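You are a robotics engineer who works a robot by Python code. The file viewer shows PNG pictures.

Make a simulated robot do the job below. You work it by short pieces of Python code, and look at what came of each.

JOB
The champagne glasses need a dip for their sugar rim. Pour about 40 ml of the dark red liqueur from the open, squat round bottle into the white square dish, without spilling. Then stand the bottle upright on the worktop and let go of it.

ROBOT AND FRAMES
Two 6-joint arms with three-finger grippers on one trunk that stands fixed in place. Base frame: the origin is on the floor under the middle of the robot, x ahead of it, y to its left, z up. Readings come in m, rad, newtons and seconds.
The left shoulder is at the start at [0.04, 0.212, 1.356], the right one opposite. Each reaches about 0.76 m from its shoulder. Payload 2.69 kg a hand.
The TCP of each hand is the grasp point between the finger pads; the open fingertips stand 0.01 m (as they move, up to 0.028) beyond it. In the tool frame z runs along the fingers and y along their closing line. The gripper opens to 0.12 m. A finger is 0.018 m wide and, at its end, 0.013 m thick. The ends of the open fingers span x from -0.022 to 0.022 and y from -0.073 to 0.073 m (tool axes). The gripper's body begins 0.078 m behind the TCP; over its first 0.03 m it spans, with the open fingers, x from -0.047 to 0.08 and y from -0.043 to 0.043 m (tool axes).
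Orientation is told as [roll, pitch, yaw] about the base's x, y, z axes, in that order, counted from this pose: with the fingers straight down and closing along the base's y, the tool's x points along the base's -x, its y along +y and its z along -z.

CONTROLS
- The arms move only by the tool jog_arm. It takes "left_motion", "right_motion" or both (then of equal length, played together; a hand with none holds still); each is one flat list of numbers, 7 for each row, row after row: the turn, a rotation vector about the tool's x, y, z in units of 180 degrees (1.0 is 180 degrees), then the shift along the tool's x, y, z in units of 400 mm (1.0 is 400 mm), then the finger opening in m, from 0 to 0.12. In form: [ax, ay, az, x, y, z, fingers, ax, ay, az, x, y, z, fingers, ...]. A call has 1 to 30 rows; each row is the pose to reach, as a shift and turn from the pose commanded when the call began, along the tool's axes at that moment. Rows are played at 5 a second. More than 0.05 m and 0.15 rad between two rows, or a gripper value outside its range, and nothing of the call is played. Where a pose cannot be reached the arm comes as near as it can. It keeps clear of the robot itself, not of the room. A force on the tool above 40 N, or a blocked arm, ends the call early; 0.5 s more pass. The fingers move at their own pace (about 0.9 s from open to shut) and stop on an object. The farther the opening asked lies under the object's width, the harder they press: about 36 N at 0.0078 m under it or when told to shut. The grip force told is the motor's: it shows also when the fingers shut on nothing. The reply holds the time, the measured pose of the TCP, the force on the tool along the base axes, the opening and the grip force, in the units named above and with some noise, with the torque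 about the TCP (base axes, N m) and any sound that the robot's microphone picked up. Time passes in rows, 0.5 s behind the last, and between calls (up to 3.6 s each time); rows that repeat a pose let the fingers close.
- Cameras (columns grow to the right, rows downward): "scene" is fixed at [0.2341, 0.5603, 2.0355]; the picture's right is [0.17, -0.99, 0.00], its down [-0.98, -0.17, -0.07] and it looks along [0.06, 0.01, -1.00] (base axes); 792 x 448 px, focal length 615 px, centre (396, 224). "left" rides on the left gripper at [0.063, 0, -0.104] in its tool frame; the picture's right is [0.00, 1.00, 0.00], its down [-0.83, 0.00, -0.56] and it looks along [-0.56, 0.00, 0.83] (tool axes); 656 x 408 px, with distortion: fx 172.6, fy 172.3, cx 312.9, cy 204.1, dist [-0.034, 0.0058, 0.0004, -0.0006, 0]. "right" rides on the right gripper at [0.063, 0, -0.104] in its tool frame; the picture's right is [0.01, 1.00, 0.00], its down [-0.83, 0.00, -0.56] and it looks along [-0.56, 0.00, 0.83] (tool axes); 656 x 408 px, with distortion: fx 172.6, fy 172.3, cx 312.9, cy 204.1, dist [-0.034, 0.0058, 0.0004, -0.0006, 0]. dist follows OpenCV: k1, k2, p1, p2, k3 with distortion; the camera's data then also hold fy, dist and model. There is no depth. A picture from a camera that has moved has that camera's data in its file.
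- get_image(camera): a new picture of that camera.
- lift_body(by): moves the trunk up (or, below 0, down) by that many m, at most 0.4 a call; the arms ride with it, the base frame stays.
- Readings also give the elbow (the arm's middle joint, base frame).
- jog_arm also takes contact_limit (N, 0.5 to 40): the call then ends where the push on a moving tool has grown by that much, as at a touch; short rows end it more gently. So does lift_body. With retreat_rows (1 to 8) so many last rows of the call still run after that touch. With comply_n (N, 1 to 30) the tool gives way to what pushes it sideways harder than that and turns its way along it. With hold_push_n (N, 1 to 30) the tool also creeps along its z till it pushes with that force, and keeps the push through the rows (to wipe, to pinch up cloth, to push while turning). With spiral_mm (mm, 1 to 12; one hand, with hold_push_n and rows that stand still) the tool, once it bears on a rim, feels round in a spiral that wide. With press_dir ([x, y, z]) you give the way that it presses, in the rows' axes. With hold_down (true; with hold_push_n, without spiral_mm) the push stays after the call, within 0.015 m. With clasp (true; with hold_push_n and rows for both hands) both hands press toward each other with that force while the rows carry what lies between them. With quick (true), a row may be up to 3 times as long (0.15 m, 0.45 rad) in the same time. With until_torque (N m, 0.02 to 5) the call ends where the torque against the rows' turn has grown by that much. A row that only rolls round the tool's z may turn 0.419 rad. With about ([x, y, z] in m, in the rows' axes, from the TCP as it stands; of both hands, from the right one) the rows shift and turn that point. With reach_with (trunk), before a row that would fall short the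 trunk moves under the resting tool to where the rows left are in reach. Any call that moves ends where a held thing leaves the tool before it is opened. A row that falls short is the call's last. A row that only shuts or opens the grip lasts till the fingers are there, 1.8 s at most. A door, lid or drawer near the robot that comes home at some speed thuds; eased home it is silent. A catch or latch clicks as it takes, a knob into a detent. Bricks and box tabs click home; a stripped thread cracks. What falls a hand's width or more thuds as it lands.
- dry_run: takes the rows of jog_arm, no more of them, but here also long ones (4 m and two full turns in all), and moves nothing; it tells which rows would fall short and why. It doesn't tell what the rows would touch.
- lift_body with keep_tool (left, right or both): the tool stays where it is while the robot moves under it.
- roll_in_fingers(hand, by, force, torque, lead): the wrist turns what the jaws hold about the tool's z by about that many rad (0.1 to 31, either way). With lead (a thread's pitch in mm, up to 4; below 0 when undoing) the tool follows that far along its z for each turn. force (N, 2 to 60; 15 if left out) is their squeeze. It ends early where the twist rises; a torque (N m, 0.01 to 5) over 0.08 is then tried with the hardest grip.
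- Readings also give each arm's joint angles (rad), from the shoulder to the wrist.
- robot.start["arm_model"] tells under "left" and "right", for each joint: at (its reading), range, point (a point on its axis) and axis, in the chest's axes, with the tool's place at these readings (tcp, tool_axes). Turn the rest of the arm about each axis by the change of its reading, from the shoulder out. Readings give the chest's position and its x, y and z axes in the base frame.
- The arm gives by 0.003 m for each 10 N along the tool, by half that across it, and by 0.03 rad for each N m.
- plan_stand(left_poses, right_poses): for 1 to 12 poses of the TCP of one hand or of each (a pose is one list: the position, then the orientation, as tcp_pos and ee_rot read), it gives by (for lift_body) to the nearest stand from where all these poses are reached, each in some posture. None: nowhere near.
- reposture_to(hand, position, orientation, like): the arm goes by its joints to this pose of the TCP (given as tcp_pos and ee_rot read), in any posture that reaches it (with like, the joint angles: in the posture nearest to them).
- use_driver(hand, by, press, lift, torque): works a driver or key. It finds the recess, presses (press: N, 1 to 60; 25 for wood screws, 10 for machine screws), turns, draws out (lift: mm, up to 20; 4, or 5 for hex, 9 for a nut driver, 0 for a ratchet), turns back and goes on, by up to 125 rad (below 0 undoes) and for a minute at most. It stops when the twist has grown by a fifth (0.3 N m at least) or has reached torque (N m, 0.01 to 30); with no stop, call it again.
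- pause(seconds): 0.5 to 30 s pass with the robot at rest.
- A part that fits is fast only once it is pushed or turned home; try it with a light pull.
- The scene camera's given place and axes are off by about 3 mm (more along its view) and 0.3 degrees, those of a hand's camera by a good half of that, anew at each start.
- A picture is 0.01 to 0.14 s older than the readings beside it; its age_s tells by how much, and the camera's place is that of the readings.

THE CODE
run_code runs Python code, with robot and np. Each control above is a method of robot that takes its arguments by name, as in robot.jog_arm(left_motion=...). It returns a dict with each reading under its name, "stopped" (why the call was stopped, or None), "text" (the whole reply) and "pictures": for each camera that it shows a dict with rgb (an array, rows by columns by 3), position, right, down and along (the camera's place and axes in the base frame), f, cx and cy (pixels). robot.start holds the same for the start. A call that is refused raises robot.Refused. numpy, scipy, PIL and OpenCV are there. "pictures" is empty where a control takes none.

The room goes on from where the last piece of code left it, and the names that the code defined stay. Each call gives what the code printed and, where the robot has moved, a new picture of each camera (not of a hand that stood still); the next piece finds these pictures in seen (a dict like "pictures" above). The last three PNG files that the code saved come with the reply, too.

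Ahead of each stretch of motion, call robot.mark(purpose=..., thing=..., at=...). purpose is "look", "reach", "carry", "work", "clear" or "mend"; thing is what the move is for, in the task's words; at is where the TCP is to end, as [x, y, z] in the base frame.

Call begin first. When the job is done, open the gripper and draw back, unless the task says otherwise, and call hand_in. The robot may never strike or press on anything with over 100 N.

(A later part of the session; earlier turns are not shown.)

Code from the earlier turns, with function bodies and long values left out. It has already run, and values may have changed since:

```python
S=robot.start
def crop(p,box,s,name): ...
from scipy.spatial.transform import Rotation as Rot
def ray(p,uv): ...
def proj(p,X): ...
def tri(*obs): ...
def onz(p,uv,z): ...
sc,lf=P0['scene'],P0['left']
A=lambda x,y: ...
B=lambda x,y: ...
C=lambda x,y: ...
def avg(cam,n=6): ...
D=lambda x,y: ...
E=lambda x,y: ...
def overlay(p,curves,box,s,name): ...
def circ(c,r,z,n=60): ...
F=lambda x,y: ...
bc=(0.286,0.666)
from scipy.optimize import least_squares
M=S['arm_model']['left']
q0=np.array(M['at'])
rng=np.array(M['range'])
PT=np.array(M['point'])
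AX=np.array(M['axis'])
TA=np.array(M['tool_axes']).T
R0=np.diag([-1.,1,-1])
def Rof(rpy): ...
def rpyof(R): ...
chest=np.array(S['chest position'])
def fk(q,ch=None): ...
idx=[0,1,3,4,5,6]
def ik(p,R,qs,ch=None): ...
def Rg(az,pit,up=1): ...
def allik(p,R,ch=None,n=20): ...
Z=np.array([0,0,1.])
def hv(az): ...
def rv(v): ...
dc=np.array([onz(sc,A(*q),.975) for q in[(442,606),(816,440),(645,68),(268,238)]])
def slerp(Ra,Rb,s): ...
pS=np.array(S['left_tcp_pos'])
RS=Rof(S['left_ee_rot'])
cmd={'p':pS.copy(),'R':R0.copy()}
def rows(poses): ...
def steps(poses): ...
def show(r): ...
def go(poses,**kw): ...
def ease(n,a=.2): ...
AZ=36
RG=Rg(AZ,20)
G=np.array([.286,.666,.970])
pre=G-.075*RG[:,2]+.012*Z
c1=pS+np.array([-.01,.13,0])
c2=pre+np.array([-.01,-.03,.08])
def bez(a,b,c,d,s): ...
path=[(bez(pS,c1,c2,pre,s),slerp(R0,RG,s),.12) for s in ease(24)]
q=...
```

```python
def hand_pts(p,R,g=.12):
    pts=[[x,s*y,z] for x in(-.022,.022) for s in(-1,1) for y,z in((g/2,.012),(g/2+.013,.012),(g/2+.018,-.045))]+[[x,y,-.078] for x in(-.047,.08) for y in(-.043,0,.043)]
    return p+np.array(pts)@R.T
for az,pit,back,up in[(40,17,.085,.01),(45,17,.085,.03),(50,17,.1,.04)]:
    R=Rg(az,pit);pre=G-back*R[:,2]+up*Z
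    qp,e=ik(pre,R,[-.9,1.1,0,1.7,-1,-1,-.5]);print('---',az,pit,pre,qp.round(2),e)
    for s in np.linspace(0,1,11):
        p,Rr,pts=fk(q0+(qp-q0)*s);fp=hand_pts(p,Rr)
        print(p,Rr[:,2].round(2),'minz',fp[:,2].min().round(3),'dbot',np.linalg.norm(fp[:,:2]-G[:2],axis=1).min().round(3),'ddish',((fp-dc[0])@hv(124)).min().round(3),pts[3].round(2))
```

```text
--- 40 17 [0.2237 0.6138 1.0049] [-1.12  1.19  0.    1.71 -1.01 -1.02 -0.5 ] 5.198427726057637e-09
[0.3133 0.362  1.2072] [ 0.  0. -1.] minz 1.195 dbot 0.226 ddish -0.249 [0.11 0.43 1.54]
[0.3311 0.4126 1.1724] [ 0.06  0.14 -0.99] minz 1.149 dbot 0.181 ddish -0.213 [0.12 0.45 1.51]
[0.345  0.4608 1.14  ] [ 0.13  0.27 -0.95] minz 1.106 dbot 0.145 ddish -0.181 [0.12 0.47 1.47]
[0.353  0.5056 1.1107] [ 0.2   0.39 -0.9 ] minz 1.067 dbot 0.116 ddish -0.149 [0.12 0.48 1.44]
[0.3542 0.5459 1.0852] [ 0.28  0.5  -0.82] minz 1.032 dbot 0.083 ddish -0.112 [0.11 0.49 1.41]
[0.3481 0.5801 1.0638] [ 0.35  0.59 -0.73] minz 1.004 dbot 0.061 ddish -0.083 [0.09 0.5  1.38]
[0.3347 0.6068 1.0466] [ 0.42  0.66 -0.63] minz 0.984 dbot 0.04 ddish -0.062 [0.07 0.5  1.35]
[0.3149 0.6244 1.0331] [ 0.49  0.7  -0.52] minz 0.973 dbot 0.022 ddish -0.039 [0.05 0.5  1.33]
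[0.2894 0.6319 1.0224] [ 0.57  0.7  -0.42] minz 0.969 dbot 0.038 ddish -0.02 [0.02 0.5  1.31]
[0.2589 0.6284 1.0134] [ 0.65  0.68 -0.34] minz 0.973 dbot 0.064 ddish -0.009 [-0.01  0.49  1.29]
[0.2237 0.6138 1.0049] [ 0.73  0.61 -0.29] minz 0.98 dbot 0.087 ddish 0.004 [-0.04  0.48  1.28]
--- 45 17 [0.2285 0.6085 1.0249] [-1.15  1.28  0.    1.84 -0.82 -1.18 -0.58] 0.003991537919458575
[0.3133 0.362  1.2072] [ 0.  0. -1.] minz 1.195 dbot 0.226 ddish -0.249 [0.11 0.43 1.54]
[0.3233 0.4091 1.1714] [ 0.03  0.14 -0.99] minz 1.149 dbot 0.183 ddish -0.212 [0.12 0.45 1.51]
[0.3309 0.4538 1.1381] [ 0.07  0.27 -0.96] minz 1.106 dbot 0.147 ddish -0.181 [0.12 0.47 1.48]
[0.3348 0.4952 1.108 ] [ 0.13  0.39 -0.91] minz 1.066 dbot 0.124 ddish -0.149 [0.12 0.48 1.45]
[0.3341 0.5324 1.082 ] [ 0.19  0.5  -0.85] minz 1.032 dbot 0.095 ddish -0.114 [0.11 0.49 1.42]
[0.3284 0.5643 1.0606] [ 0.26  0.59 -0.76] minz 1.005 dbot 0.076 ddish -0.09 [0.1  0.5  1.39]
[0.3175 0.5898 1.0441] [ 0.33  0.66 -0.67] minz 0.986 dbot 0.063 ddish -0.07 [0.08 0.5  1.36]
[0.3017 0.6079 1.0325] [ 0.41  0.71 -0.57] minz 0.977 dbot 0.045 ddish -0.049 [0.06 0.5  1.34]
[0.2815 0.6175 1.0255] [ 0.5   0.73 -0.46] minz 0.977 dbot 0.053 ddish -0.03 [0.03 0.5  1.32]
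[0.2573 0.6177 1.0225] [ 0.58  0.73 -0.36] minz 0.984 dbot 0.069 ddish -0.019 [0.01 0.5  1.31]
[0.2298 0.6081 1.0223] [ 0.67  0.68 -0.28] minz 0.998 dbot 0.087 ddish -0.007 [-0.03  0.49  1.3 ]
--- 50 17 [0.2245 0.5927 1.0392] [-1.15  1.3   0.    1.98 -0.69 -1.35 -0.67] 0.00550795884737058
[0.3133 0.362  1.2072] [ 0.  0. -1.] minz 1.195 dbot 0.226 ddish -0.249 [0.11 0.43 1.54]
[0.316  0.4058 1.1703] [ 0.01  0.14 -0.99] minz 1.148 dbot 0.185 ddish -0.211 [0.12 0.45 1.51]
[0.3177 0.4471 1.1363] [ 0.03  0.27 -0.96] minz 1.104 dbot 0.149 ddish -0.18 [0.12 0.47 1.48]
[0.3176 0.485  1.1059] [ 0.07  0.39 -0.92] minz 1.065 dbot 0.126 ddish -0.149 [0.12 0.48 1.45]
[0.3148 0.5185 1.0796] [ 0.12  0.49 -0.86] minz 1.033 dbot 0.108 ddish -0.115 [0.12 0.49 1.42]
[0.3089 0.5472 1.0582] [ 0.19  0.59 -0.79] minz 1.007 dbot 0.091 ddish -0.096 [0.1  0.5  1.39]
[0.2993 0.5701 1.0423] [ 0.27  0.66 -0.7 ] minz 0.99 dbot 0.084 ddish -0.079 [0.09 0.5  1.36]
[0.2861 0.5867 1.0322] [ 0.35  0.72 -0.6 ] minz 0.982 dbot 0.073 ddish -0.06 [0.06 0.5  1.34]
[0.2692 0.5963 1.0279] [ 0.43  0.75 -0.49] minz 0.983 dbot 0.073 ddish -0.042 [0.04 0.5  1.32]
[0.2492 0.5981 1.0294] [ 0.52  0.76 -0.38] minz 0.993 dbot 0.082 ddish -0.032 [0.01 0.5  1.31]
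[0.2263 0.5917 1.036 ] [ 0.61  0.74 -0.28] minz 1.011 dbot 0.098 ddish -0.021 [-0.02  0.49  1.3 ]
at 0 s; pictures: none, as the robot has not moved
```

```python
ZT=.919;DC=dc.mean(0)
def hand_pts(p,R,g=.12):
    pts=[[x,s*y,z] for s in(-1,1) for x in((-.022,0,.022) if s>0 else(-.012,.012)) for y,z in((g/2,.012),(g/2+.013,.012),(g/2,-.02),(g/2+.015,-.02),(g/2+.018,-.045),(g/2,-.045))]+[[x,y,z] for x in(-.047,.08) for y in(-.043,0,.043) for z in(-.078,-.11)]+[[x,y,z] for x,y in((-.05,0),(0,.05),(0,-.05),(.05,0)) for z in(-.15,-.22)]
    return p+np.array(pts)@R.T
def clear(fp):
    r=np.linalg.norm(fp[:,:2]-G[:2],axis=1);z=fp[:,2]
    b=np.minimum(np.hypot(np.maximum(r-.046,0),np.maximum(z-1.02,0)),np.hypot(np.maximum(r-.014,0),np.maximum(z-1.078,0)))
    u=np.abs((fp-DC)@hv(34));v=np.abs((fp-DC)@hv(124))
    d=np.sqrt(np.maximum(u-.093,0)**2+np.maximum(v-.093,0)**2+np.maximum(z-.978,0)**2)
    return np.array([b.min(),d.min(),z.min()-ZT])
res=[]
for az in(40,50,60,70):
  for pit in(10,17,25):
    for x in(.19,.21,.23):
      for y in(.56,.58,.6,.62):
        for z in(1.02,1.04,1.06):
            R=Rg(az,pit);p=np.array([x,y,z])
            if clear(hand_pts(p,R)).min()<.035:continue
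            qp,e=ik(p,R,[-.9,1.1,0,1.7,-.7,-1,-.5])
            if e>1e-4 or qp[0]<-1.1 or qp[1]>1.4:continue
            c=np.min([clear(hand_pts(*fk(q0+(qp-q0)*s)[:2])) for s in np.linspace(.3,1,15)],0)
            res.append((c.min(),az,pit,x,y,z,c,qp.round(2)))
res.sort(key=lambda a:-a[0])
for a in res[:25]:print(a[1:])
```

```text
(70, 25, 0.23, 0.56, 1.06, array([0.0786, 0.0568, 0.1019]), array([-0.85,  1.3 ,  0.  ,  2.24, -0.18, -1.68, -0.95]))
(70, 17, 0.23, 0.56, 1.06, array([0.0582, 0.0548, 0.0887]), array([-0.71,  0.99,  0.  ,  2.17, -0.51, -1.64, -1.23]))
(60, 17, 0.23, 0.58, 1.06, array([0.0545, 0.054 , 0.0923]), array([-1.09,  1.39,  0.  ,  2.13, -0.45, -1.57, -0.75]))
(70, 17, 0.21, 0.58, 1.06, array([0.0581, 0.0528, 0.0903]), array([-0.9 ,  1.18,  0.  ,  2.16, -0.42, -1.66, -0.96]))
(70, 17, 0.23, 0.58, 1.06, array([0.0518, 0.056 , 0.093 ]), array([-0.77,  1.1 ,  0.  ,  2.12, -0.43, -1.62, -1.1 ]))
(70, 10, 0.21, 0.56, 1.06, array([0.0517, 0.052 , 0.0763]), array([-0.75,  0.86,  0.  ,  2.12, -0.75, -1.59, -1.23]))
(70, 17, 0.21, 0.56, 1.06, array([0.0716, 0.0516, 0.0851]), array([-0.82,  1.05,  0.  ,  2.21, -0.51, -1.67, -1.12]))
(60, 17, 0.23, 0.56, 1.06, array([0.0583, 0.051 , 0.0845]), array([-0.97,  1.21,  0.  ,  2.19, -0.53, -1.55, -0.96]))
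(70, 17, 0.19, 0.58, 1.06, array([0.0538, 0.0509, 0.0887]), array([-1.03,  1.27,  0.  ,  2.18, -0.41, -1.7 , -0.81]))
(70, 10, 0.19, 0.58, 1.06, array([0.0518, 0.0498, 0.0768]), array([-0.89,  1.  ,  0.  ,  2.1 , -0.68, -1.63, -1.03]))
(70, 17, 0.19, 0.56, 1.06, array([0.0692, 0.0488, 0.082 ]), array([-0.94,  1.11,  0.  ,  2.23, -0.51, -1.7 , -1.  ]))
(60, 10, 0.21, 0.56, 1.06, array([0.0521, 0.0481, 0.07  ]), array([-0.95,  1.  ,  0.  ,  2.13, -0.79, -1.5 , -1.02]))
(70, 10, 0.19, 0.56, 1.06, array([0.0644, 0.0471, 0.0715]), array([-0.84,  0.89,  0.  ,  2.15, -0.76, -1.62, -1.15]))
(60, 10, 0.19, 0.58, 1.06, array([0.0499, 0.0464, 0.0721]), array([-1.1 ,  1.15,  0.  ,  2.09, -0.75, -1.56, -0.81]))
(60, 10, 0.21, 0.58, 1.06, array([0.0446, 0.0509, 0.0757]), array([-1.  ,  1.11,  0.  ,  2.08, -0.73, -1.51, -0.9 ]))
(70, 10, 0.21, 0.58, 1.06, array([0.0444, 0.054 , 0.0811]), array([-0.79,  0.96,  0.  ,  2.08, -0.68, -1.59, -1.13]))
(60, 10, 0.19, 0.56, 1.06, array([0.064 , 0.0433, 0.0657]), array([-1.04,  1.03,  0.  ,  2.14, -0.81, -1.54, -0.94]))
(70, 25, 0.19, 0.56, 1.04, array([0.0615, 0.0416, 0.0794]), array([-1.02,  1.28,  0.  ,  2.23, -0.29, -1.65, -0.82]))
(70, 10, 0.23, 0.56, 1.06, array([0.041 , 0.0482, 0.0812]), array([-0.66,  0.82,  0.  ,  2.09, -0.75, -1.56, -1.31]))
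(60, 10, 0.23, 0.56, 1.06, array([0.0404, 0.0513, 0.0745]), array([-0.85,  0.97,  0.  ,  2.11, -0.77, -1.46, -1.11]))
(70, 25, 0.21, 0.56, 1.04, array([0.0667, 0.0402, 0.0806]), array([-0.88,  1.18,  0.  ,  2.21, -0.3 , -1.63, -0.99]))
(60, 10, 0.21, 0.6, 1.06, array([0.0397, 0.0552, 0.0808]), array([-1.06,  1.21,  0.  ,  2.02, -0.67, -1.51, -0.78]))
(70, 25, 0.21, 0.58, 1.04, array([0.0502, 0.0396, 0.0859]), array([-0.99,  1.36,  0.  ,  2.15, -0.2 , -1.59, -0.78]))
(70, 25, 0.23, 0.56, 1.04, array([0.0683, 0.0394, 0.0829]), array([-0.75,  1.1 ,  0.  ,  2.17, -0.3 , -1.6 , -1.14]))
(70, 17, 0.21, 0.6, 1.06, array([0.039 , 0.0566, 0.0953]), array([-0.99,  1.34,  0.  ,  2.1 , -0.33, -1.64, -0.78]))
at 0 s; pictures: none, as the robot has not moved
```

```python
p1=np.array([.23,.565,1.055]);R1=Rg(60,17);q1,e=ik(p1,R1,[-.9,1.1,0,1.7,-.7,-1,-.5]);print(q1,e)
AZ=40;RG=Rg(AZ,17)
def approach(G,n=14,g=.115):
    return [(bez(p1,p1+np.array([-.003,.03,-.035]),G-.06*RG[:,2],G,s),slerp(R1,RG,min(1,s/.85)),g) for s in ease(n,.3)]
q=q1;ok=True
for p,R,g in approach(G):
    q,e=ik(p,R,q);c=clear(hand_pts(p,R,g));print(p,q.round(2),round(e,4),c);ok&=e<1e-3 and c.min()>.008
if ok:
    robot.mark(purpose='reach',thing='open, squat round bottle',at=p1.tolist())
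    r=robot.reposture_to(hand='left',position=p1.tolist(),orientation=rpyof(R1).tolist(),like=q1.tolist());print(r['text'])
    cmd['p'],cmd['R']=p1.copy(),R1.copy()
```

```text
[-0.956   1.189   0.      2.1559 -0.5409 -1.5206 -0.9602] 6.637097366515201e-11
[0.2299 0.5661 1.0537] [-0.96  1.19  0.    2.15 -0.55 -1.51 -0.95] 0.0 [0.0765 0.0575 0.1102]
[0.2297 0.5694 1.0499] [-0.97  1.19  0.    2.13 -0.56 -1.48 -0.93] 0.0 [0.0734 0.0538 0.1064]
[0.2297 0.575  1.0436] [-0.99  1.2   0.    2.08 -0.59 -1.43 -0.9 ] 0.0 [0.0683 0.0475 0.1001]
[0.2304 0.5829 1.035 ] [-1.    1.19  0.    2.02 -0.63 -1.36 -0.86] 0.0 [0.0604 0.0387 0.0914]
[0.2324 0.5927 1.0249] [-1.    1.17  0.    1.95 -0.68 -1.26 -0.83] 0.0 [0.0501 0.0279 0.0814]
[0.2357 0.6027 1.0152] [-0.98  1.15  0.    1.86 -0.74 -1.16 -0.8 ] 0.0 [0.0407 0.0168 0.0716]
[0.2404 0.6129 1.006 ] [-0.95  1.12  0.    1.78 -0.8  -1.05 -0.76] 0.0 [0.0326 0.0076 0.0624]
[0.2466 0.6234 0.9973] [-0.9   1.09  0.    1.68 -0.88 -0.94 -0.73] 0.0 [0.0247 0.0096 0.0537]
[0.2543 0.634  0.9892] [-0.85  1.06  0.    1.58 -0.96 -0.83 -0.68] 0.0 [0.0176 0.0133 0.0456]
[0.2636 0.6448 0.9818] [-0.77  1.03  0.    1.47 -1.07 -0.72 -0.62] 0.0 [0.0124 0.0122 0.0383]
[0.2726 0.654  0.9763] [-0.7   1.    0.    1.38 -1.16 -0.63 -0.58] 0.0 [0.011  0.0136 0.0327]
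[0.2798 0.6606 0.9727] [-0.64  0.98  0.    1.33 -1.19 -0.58 -0.57] 0.0 [0.0114 0.0128 0.0291]
[0.2844 0.6647 0.9706] [-0.6   0.97  0.    1.29 -1.22 -0.55 -0.56] 0.0 [0.0116 0.0106 0.0271]
[0.286 0.666 0.97 ] [-0.59  0.96  0.    1.28 -1.23 -0.54 -0.56] 0.0 [0.0117 0.0106 0.0265]
at 0 s; pictures: none, as the robot has not moved
```

```python
sc0=avg('scene',8);lf0=avg('left',8)
robot.mark(purpose='reach',thing='open, squat round bottle',at=p1.tolist())
r=robot.reposture_to(hand='left',position=p1.tolist(),orientation=rpyof(R1).tolist(),like=q1.tolist());print(r['text'])
cmd['p'],cmd['R']=p1.copy(),R1.copy()
print('err',np.array(r['left_tcp_pos'])-cmd['p'],Rot.from_matrix(Rof(r['left_ee_rot'])@cmd['R'].T).as_rotvec())
```

```text
clock: 2.9
left_tcp_pos: [0.2301, 0.5653, 1.0544]
left_ee_rot: [-0.009, 1.269, -2.103]
left_force: [0.6, 0.4, -0.8]
left_ft_torque: [0.01, 0.01, 0.04]
left_grip_width: 0.1201
left_finger_force: 0.0
left_joint angles: [-0.956, 1.197, 0.0, 2.162, -0.534, -1.525, -0.962]
left_elbow: [-0.0312, 0.4835, 1.2722]
right_tcp_pos: [0.5523, -0.212, 1.1357]
right_ee_rot: [-0.001, 0.002, 0.0]
right_force: [-0.4, 0.3, -0.1]
right_ft_torque: [-0.02, 0.01, -0.04]
right_grip_width: 0.12
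right_finger_force: 0.0
right_joint angles: [1.218, 0.0, 0.0, 0.787, 0.0, -2.007, 0.0]
right_elbow: [0.3251, -0.2142, 1.2853]
trunk travel left (down, up): [-0.482, 0.015]
chest position: [0.0011, -0.0004, 1.357]
chest axes: [[1.0, 0.0, -0.0002], [0.0, 1.0, -0.0002], [0.0002, 0.0002, 1.0]]
err [ 0.0001  0.0003 -0.0006] [-0.0031  0.0049 -0.    ]
at 3 s; pictures: scene, left
```

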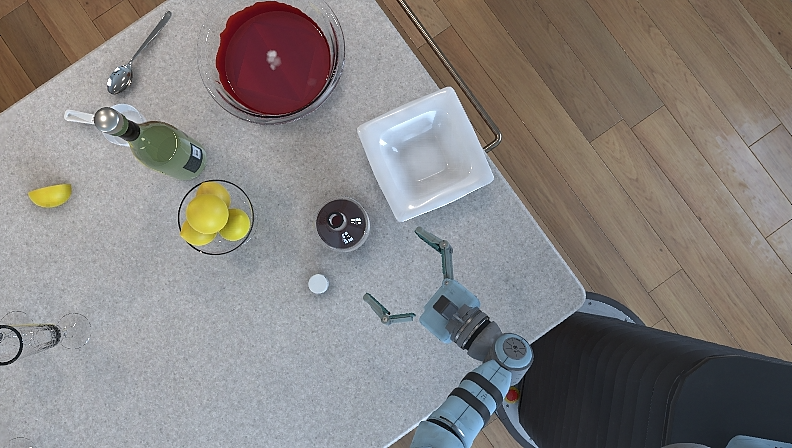

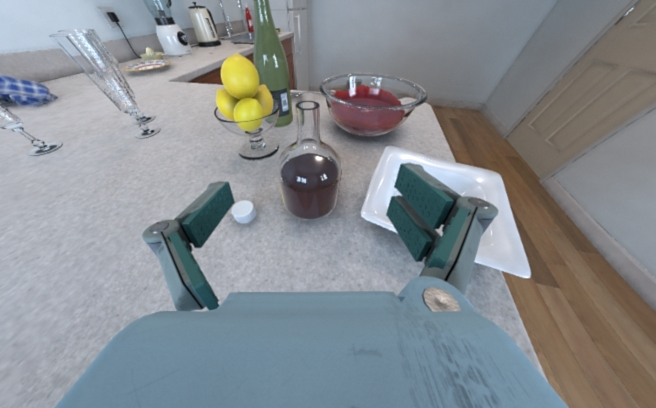

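```python
lf1=avg('left',8);sc1=avg('scene',8)
print({a:b for a,b in lf1.items() if a!='rgb'})
crop(lf1,(260,90,360,235),8,'a.png')
cs=[circ(bc,.0125,1.075,30),circ(bc,.042,.982),circ(bc,.042,.925),circ(bc,.045,.919),circ((.177,.6915),.017,.9375,30),circ((.177,.6915),.017,.919,30),dc]
overlay(lf1,cs,(220,90,400,235),7,'b.png')
overlay(lf1,cs,(345,130,545,290),6,'c.png')
```

```text
{'position': array([0.1902, 0.4957, 1.1449]), 'right': array([ 0.8647, -0.5024, -0.0059]), 'down': array([-0.3941, -0.6708, -0.6283]), 'along': array([ 0.3116,  0.5456, -0.778 ]), 'f': 172.6, 'cx': 312.9, 'cy': 204.1, 'fy': 172.3, 'dist': array([-0.034 ,  0.0058,  0.0004, -0.0006,  0.    ]), 'model': 'radial', 'age_s': 0.025}
at 3 s; pictures: a.png, b.png, c.png
```

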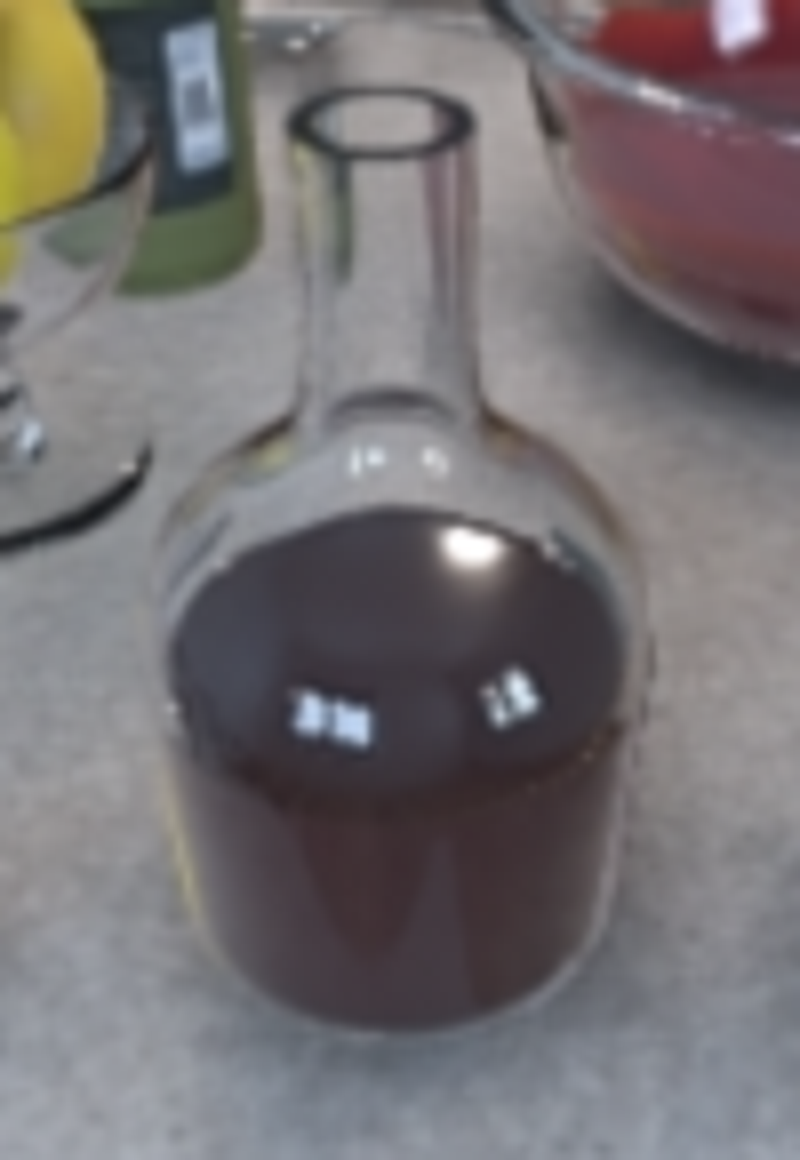

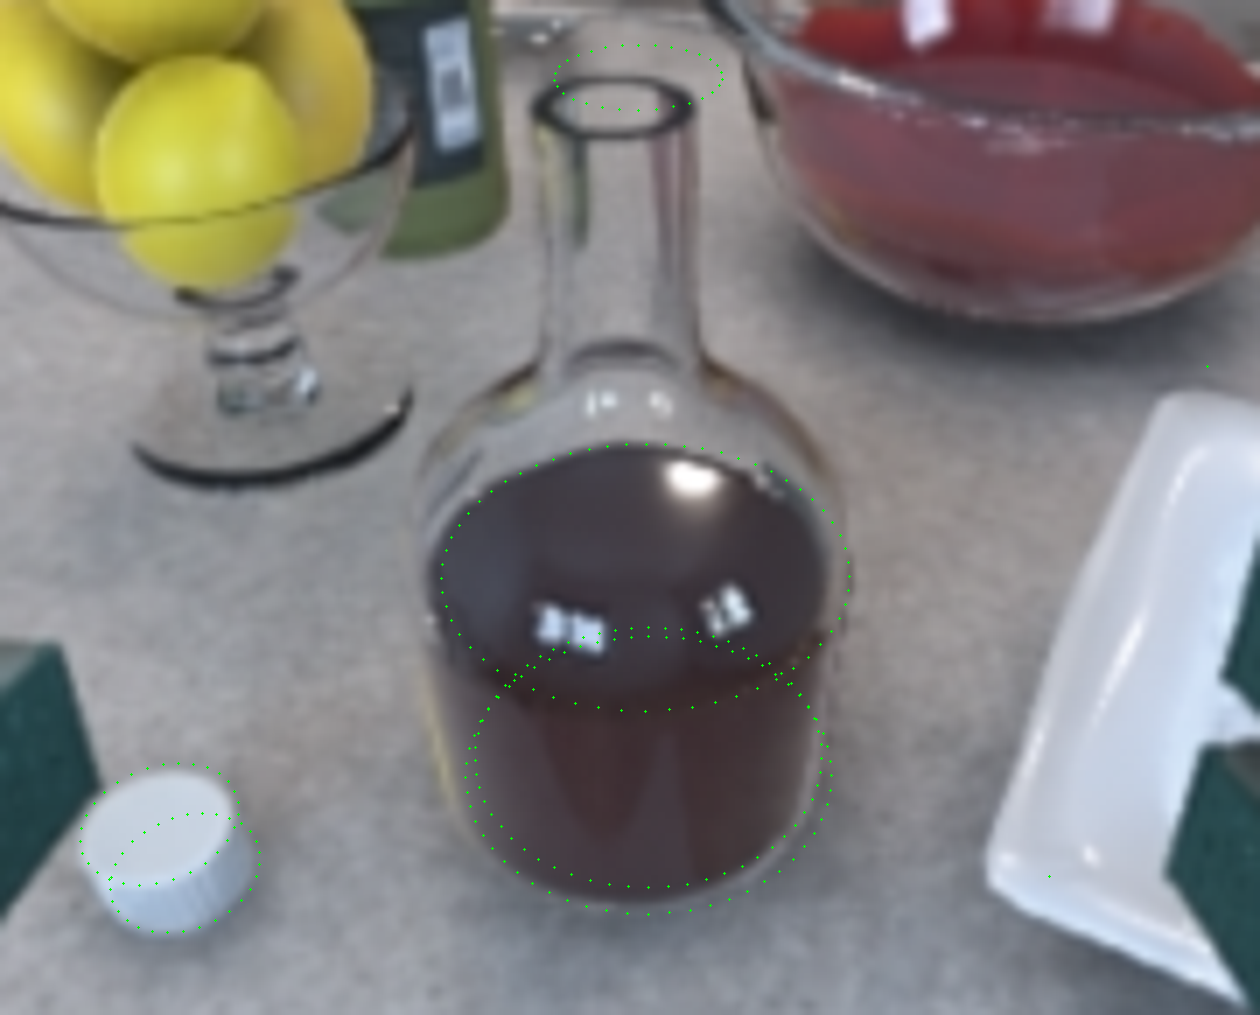

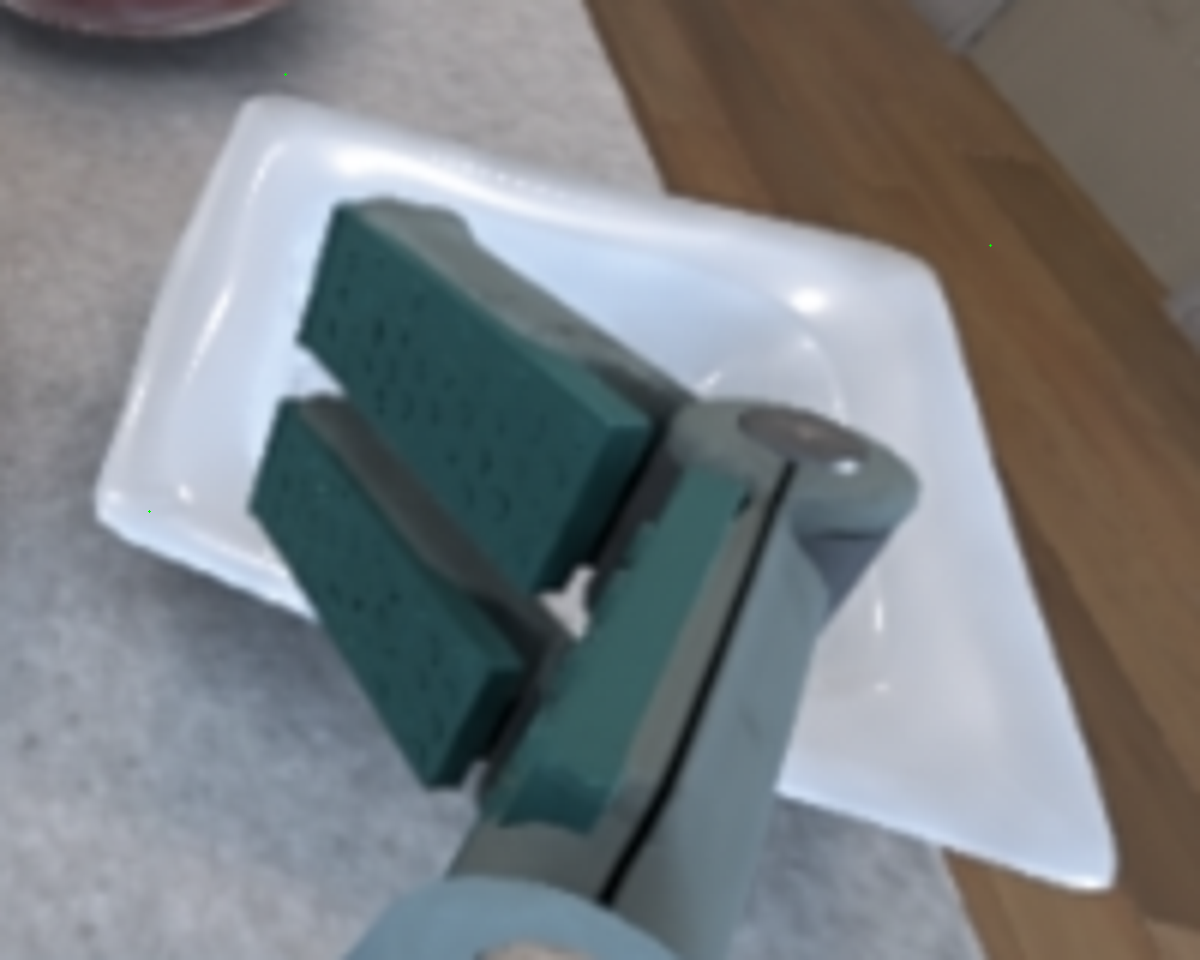

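```python
H=lambda x,y:(220+x/7-.5,90+y/7-.5)
J=lambda x,y:(345+x/6-.5,130+y/6-.5)
obs={'cap':[(sc0,A(113,856)),(lf0,B(511,160)),(lf1,H(158,826))],
'mouth':[(sc0,F(371,425)),(lf0,B(670,588)),(lf1,H(614,107))],
'c1':[(sc0,A(441,606)),(lf0,C(627,113)),(lf1,J(98,515))],
'c2':[(sc0,A(815,442)),(lf0,C(124,405)),(lf1,J(1110,884))],
'c3':[(sc0,A(645,69)),(lf0,C(322,711)),(lf1,J(932,267))],
'c4':[(sc0,A(270,237)),(lf1,J(252,99))]}
def adj(p,x):
    p=dict(p);Rm=np.stack([p['right'],p['down'],p['along']],1);e=x[6:12] if 'dist' in p else x[:6]
    p['position']=p['position']+Rm@e[:3];Rm=Rm@rv(e[3:]);p['right'],p['down'],p['along']=Rm.T;return p
names=list(obs);X0=np.array([tri(*obs[n])[0] for n in names])
for n in names:print(n,tri(*obs[n]))
sig=np.r_[.003,.003,.006,[.005]*3,.0018,.0018,.003,[.003]*3]
def f(x):
    out=list(x[:12]/sig)
    for i,n in enumerate(names):
        for p,uv in obs[n]:out+=list((proj(adj(p,x),x[12+3*i:15+3*i])[0]-uv)/(.3 if n in('cap','mouth') else 1))
    return out
s=least_squares(f,np.r_[np.zeros(12),X0.ravel()]);XC=s.x[:12];print(XC,dict(zip(names,s.x[12:].reshape(-1,3))),np.abs(s.fun).max())
PTS=dict(zip(names,s.x[12:].reshape(-1,3)))
bc=PTS['mouth'][:2];zm=PTS['mouth'][2]
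cs=[circ(bc,.012,zm,30),circ(bc,.0405,.981),circ(bc,.0405,.921),circ(bc,.043,.918),circ(PTS['cap'],.0165,PTS['cap'][2],30),circ(PTS['cap'],.0165,.918,30)]
overlay(adj(lf1,XC),cs,(220,90,400,235),7,'a.png');overlay(adj(lf0,XC),cs,(420,15,570,160),7,'b.png');overlay(adj(sc0,XC),cs,(295,185,385,305),8,'c.png')
```

```text
cap (array([0.1767, 0.6917, 0.9367]), [0.0003, 0.0004, 0.0006])
mouth (array([0.2849, 0.6674, 1.0721]), [0.0023, 0.002, 0.0026])
c1 (array([0.3065, 0.5703, 0.9695]), [0.0046, 0.0011, 0.0045])
c2 (array([0.4089, 0.422 , 0.9635]), [0.0049, 0.0018, 0.0033])
c3 (array([0.558 , 0.5219, 0.9645]), [0.0044, 0.0027, 0.0021])
c4 (array([0.4553, 0.6715, 0.9632]), [0.0039, 0.0039])
[-0.0023 -0.0005 -0.0042  0.0004 -0.0058 -0.0003  0.0001 -0.0002 -0.     -0.0007 -0.0015  0.0002] {'cap': array([0.1751, 0.7024, 0.9246]), 'mouth': array([0.2863, 0.6748, 1.0679]), 'c1': array([0.3087, 0.5764, 0.9607]), 'c2': array([0.4095, 0.425 , 0.9617]), 'c3': array([0.561 , 0.5251, 0.9613]), 'c4': array([0.4584, 0.6784, 0.9591])} 1.169492300943228
at 3 s; pictures: a.png, b.png, c.png
```

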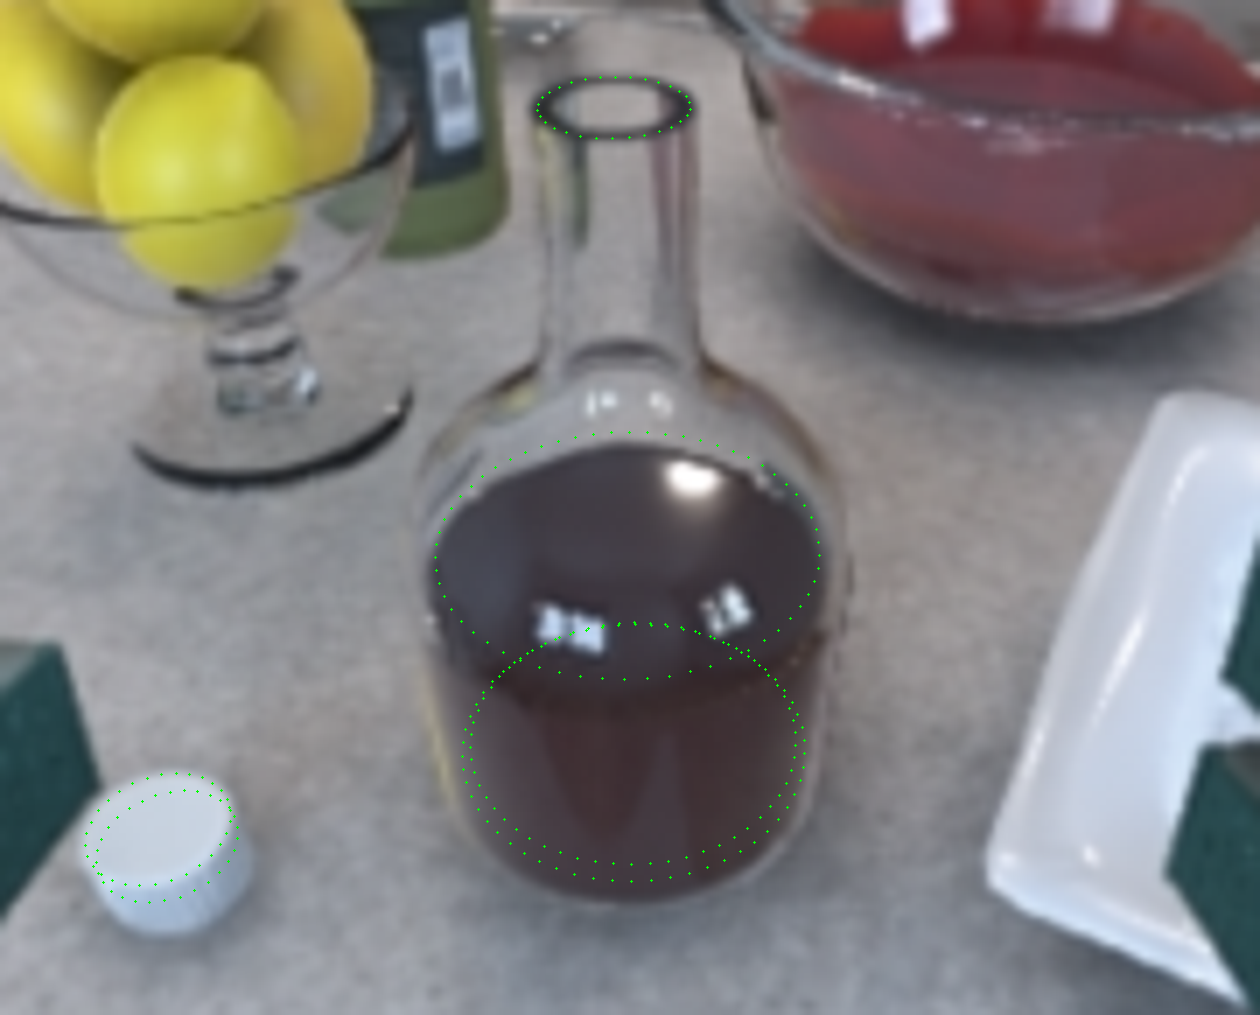

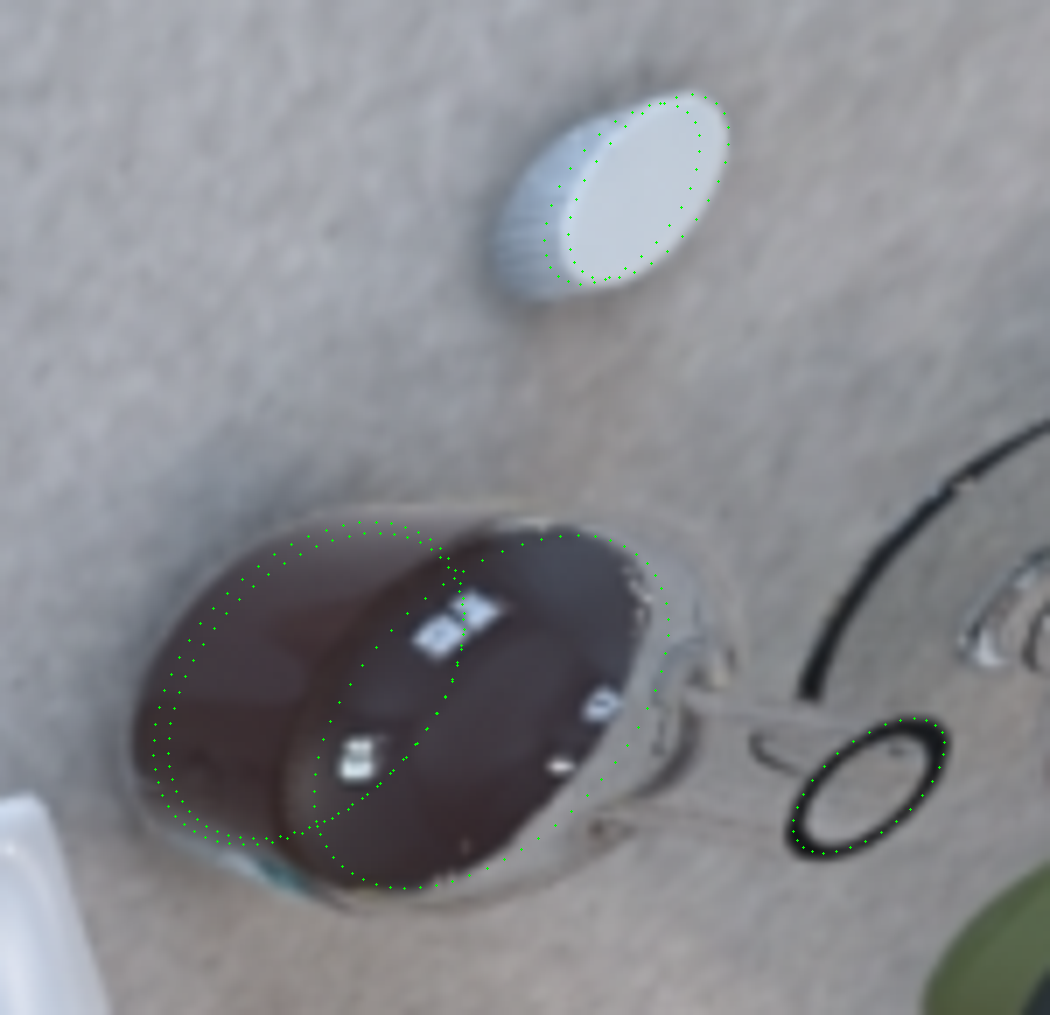

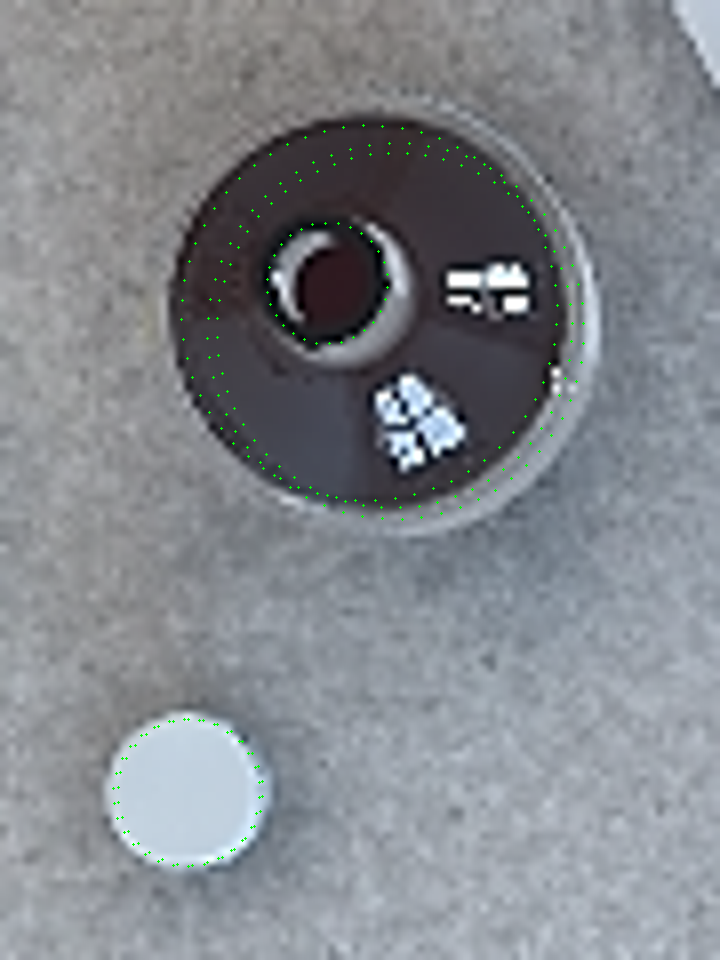

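```python
a0,a1,s0,s1=adj(lf0,XC),adj(lf1,XC),adj(sc0,XC),adj(sc1,XC)
from scipy.ndimage import map_coordinates,gaussian_filter
def ortho(p,xr,yr,z,d=.001):
    x,y=np.meshgrid(np.arange(*xr,d),np.arange(*yr,d));uv=proj(p,np.stack([x.ravel(),y.ravel(),0*x.ravel()+z],1))
    return map_coordinates(p['rgb'].astype(float).mean(2),[uv[:,1],uv[:,0]],order=1).reshape(x.shape)
for z in np.arange(.89,.925,.003):
    o=[]
    for xr,yr in[((.2,.26),(.55,.62)),((.05,.15),(.85,.95))]:
        ims=[ortho(p,xr,yr,z) for p in(a0,a1,s0)];ims=[gaussian_filter(i,1)-gaussian_filter(i,5) for i in ims]
        c=np.corrcoef([i.ravel() for i in ims]);o+=[c[0,1],c[0,2],c[1,2]]
    print(round(z,3),np.round(o,2))
K=lambda x,y:(260+x/8-.5,90+y/8-.5)
L=lambda x,y:(420+x/7-.5,15+y/7-.5)
def fitc(ob,c=None,r=None):
    def f(x):return [np.linalg.norm(onz(p,uv,x[0])[:2]-bc)-(r or x[1]) for p,uv in ob]
    s=least_squares(f,[.95,.04]);return s.x,s.fun
print('top',fitc([(a1,K(*q)) for q in[(395,506),(300,530),(500,525),(169,660),(622,650),(395,822),(260,785),(560,765)]]+[(a0,L(*q)) for q in[(642,640),(560,783),(380,893),(285,790),(560,528)]]+[(s0,F(*q)) for q in[(133,468),(731,468),(431,174),(431,762)]]))
print('bot',fitc([(a1,K(*q)) for q in[(395,1030),(300,1010),(500,1008),(240,960),(565,955)]]+[(a0,L(*q)) for q in[(132,740),(180,612),(160,820)]],r=.0425))
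for q in[(293,160),(476,160),(298,400),(482,400),(225,462),(560,452),(165,535),(625,520),(152,620),(648,620),(168,780),(640,770),(188,900),(616,900)]:
    o,d=ray(a1,K(*q));t=((bc-o[:2])@d[:2])/(d[:2]@d[:2]);X=o+t*d;print(q,'r',np.linalg.norm(X[:2]-bc).round(4),'z',X[2].round(4))
overlay(s1,[hand_pts(p1,R1)[:30]],(350,210,490,350),7,'a.png')
```

```text
0.89 [ 0.26 -0.19  0.04  0.09 -0.03  0.02]
0.893 [ 0.45 -0.07  0.2   0.07 -0.05 -0.01]
0.896 [ 0.66  0.19  0.43  0.08 -0.06 -0.05]
0.899 [ 0.83  0.55  0.71  0.09 -0.   -0.09]
0.902 [0.93 0.83 0.9  0.11 0.09 0.2 ]
0.905 [0.93 0.83 0.91 0.13 0.1  0.66]
0.908 [0.83 0.55 0.7  0.12 0.06 0.4 ]
0.911 [ 0.66  0.2   0.4   0.11  0.05 -0.03]
0.914 [ 0.46 -0.04  0.13  0.1   0.03 -0.05]
0.917 [ 0.27 -0.12 -0.04  0.08 -0.   -0.02]
0.92 [ 0.13 -0.07 -0.13  0.07 -0.03 -0.01]
0.923 [ 0.05  0.03 -0.17  0.07 -0.04  0.02]
top (array([0.9741, 0.0428]), array([ 0.0033,  0.0004,  0.0015,  0.0002, -0.0005,  0.0017, -0.0002, -0.0004, -0.0019, -0.0048,  0.0009,  0.0001, -0.0009,  0.0013, -0.0003,  0.0005, -0.0008]))
bot (array([0.9076, 0.04  ]), array([-0.0009, -0.0001, -0.001 , -0.0002, -0.0011,  0.0006,  0.0016,  0.0016]))
(293, 160) r 0.0125 z 1.0633
(476, 160) r 0.0131 z 1.0628
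(298, 400) r 0.0147 z 1.0267
(482, 400) r 0.0148 z 1.026
(225, 462) r 0.0274 z 1.0176
(560, 452) r 0.0278 z 1.0179
(165, 535) r 0.039 z 1.0065
(625, 520) r 0.0395 z 1.0072
(152, 620) r 0.0439 z 0.9903
(648, 620) r 0.0457 z 0.9879
(168, 780) r 0.047 z 0.9519
(640, 770) r 0.0484 z 0.9515
(188, 900) r 0.0483 z 0.9157
(616, 900) r 0.0476 z 0.9109
at 3 s; pictures: a.png
```

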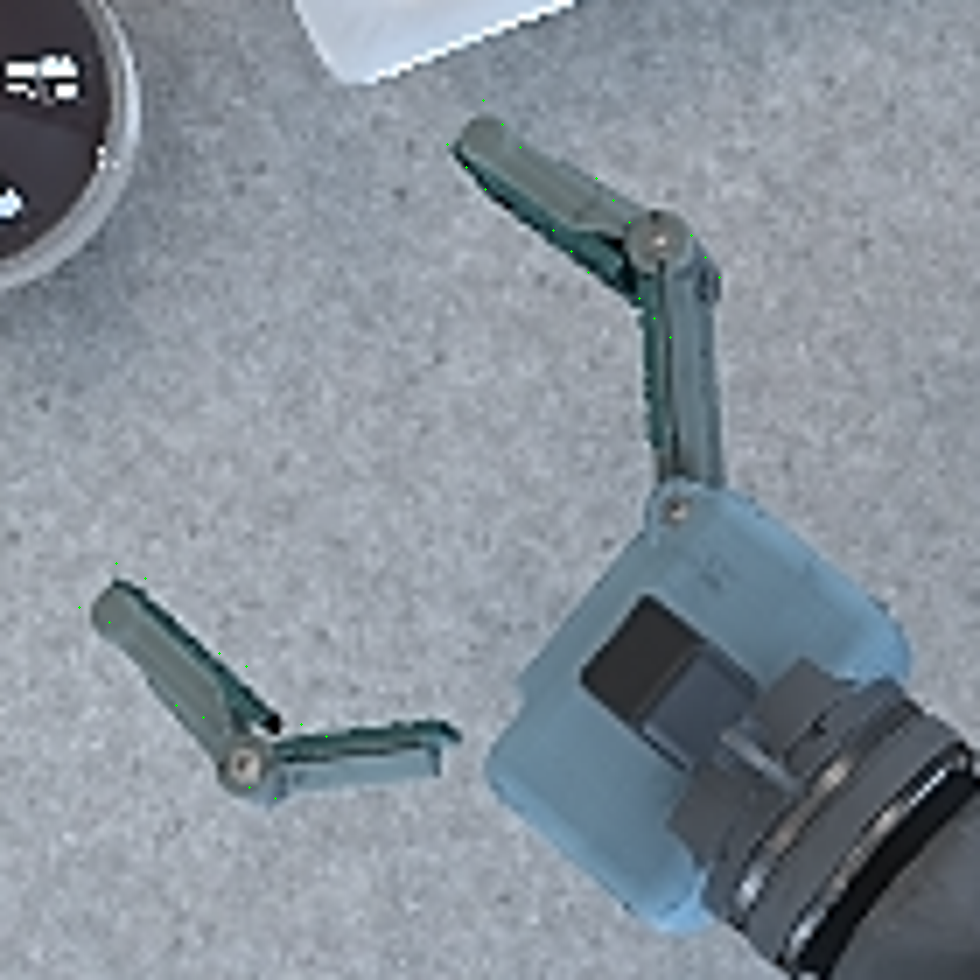

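```python
ZT=.904;dc=np.array([PTS[k] for k in('c1','c2','c3','c4')]);DC=dc.mean(0);print(DC)
def hand_pts(p,R,g=.12):
    pts=[[x,s*y,z] for s in(-1,1) for x in((-.022,0,.022) if s>0 else(-.012,.012)) for y,z in((g/2,.014),(g/2+.013,.014),(g/2,0),(g/2,-.02),(g/2+.016,-.02),(g/2+.022,-.04),(g/2+.02,-.05),(g/2,-.045))]+[[x,y,z] for x in(-.047,.08) for y in(-.043,0,.043) for z in(-.078,-.11,-.14)]+[[x,y,z] for x,y in((-.05,0),(0,.05),(0,-.05),(.05,0)) for z in(-.15,-.22)]
    return p+np.array(pts)@R.T
def clear(fp):
    r=np.linalg.norm(fp[:,:2]-bc,axis=1);z=fp[:,2]
    b=np.minimum(np.hypot(np.maximum(r-.046,0),np.maximum(z-1.005,0)),np.hypot(np.maximum(r-.015,0),np.maximum(z-1.07,0)))
    u=np.abs((fp-DC)@hv(34));v=np.abs((fp-DC)@hv(124))
    d=np.sqrt(np.maximum(u-.094,0)**2+np.maximum(v-.094,0)**2+np.maximum(z-.964,0)**2)
    return np.array([b.min(),d.min(),z.min()-ZT])
AZ=37;RG=Rg(AZ,17);G=np.r_[bc,.957]+.002*hv(AZ)
path=[(bez(p1,p1+np.array([-.005,.04,-.03]),G-.06*RG[:,2]+.004*Z,G,s),slerp(R1,RG,min(1,s/.85)),.114) for s in ease(14,.3)]
q=q1
for p,R,g in path:
    q,e=ik(p,R,q);c=clear(hand_pts(p,R,g));print(p,q.round(2),round(e,4),c)
print(steps(path),robot.dry_run(left_motion=rows(path))['text'])
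```

```text
[0.4344 0.5512 0.9607]
[0.2298 0.5665 1.0539] [-0.97  1.2   0.    2.15 -0.54 -1.51 -0.95] 0.0 [0.0841 0.0716 0.1248]
[0.2294 0.5708 1.0505] [-0.99  1.22  0.    2.12 -0.55 -1.49 -0.91] 0.0 [0.08   0.0681 0.1214]
[0.2292 0.578  1.0446] [-1.02  1.23  0.    2.08 -0.58 -1.44 -0.85] 0.0 [0.0731 0.0619 0.1155]
[0.2296 0.5879 1.036 ] [-1.05  1.24  0.    2.01 -0.62 -1.36 -0.8 ] 0.0 [0.0637 0.0526 0.1068]
[0.2315 0.5997 1.0251] [-1.04  1.22  0.    1.92 -0.68 -1.25 -0.76] 0.0 [0.0532 0.0406 0.096 ]
[0.2349 0.6112 1.014 ] [-1.01  1.18  0.    1.82 -0.76 -1.13 -0.73] 0.0 [0.0419 0.0279 0.0848]
[0.2399 0.6226 1.0028] [-0.96  1.13  0.    1.72 -0.85 -1.   -0.7 ] 0.0 [0.0305 0.0163 0.0737]
[0.2464 0.6338 0.992 ] [-0.89  1.08  0.    1.6  -0.96 -0.87 -0.65] 0.0 [0.0221 0.012  0.0628]
[0.2546 0.6448 0.9816] [-0.81  1.04  0.    1.48 -1.09 -0.74 -0.58] 0.0 [0.0153 0.0155 0.0525]
[0.2644 0.6557 0.9721] [-0.72  1.    0.    1.34 -1.28 -0.61 -0.46] 0.0 [0.0108 0.0156 0.0429]
[0.2739 0.6646 0.9649] [-0.63  0.96  0.    1.24 -1.43 -0.53 -0.36] 0.0 [0.0103 0.0155 0.0358]
[0.2814 0.671  0.9603] [-0.56  0.94  0.    1.17 -1.51 -0.48 -0.31] 0.0 [0.0109 0.0115 0.0312]
[0.2862 0.6748 0.9578] [-0.51  0.92  0.    1.12 -1.57 -0.46 -0.27] 0.0 [0.011  0.01   0.0287]
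[0.2879 0.676  0.957 ] [-0.5   0.92  0.    1.11 -1.6  -0.45 -0.26] 0.0 [0.011  0.0102 0.0279]
(np.float64(0.01750095125115198), 0.048143576739763695) every row is in reach
at 3 s; pictures: scene
```

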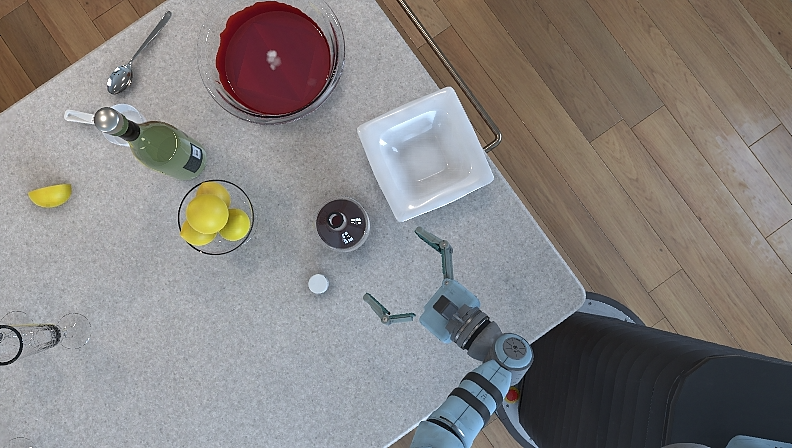

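```python
robot.mark(purpose='reach',thing='open, squat round bottle',at=G.tolist())
r=go(path)
lf2=avg('left',8);sc2=avg('scene',6)
cs=[circ(bc,.012,zm,30),circ(bc,.043,.974,90),circ(bc,.043,.907),circ(bc,.046,.904)]
overlay(adj(lf2,XC),cs,(150,0,480,310),3,'a.png');overlay(adj(sc2,XC),[np.array([r['left_tcp_pos']])],(280,170,420,310),7,'b.png')
```

```text
clock: 6.1
left_tcp_pos: [0.2877, 0.6767, 0.9577]
left_ee_rot: [0.005, 1.274, -2.488]
left_force: [-0.5, 0.6, 0.4]
left_ft_torque: [0.02, 0.0, -0.01]
left_grip_width: 0.114
left_finger_force: 0.0
left_joint angles: [-0.499, 0.92, 0.0, 1.114, -1.58, -0.45, -0.274]
left_elbow: [-0.019, 0.4435, 1.1872]

err [-0.0002  0.0007  0.0007] [-0.0012 -0.0008  0.003 ] [0.0011, -0.0004, 1.3569]
at 6 s; pictures: scene, left, a.png, b.png
```

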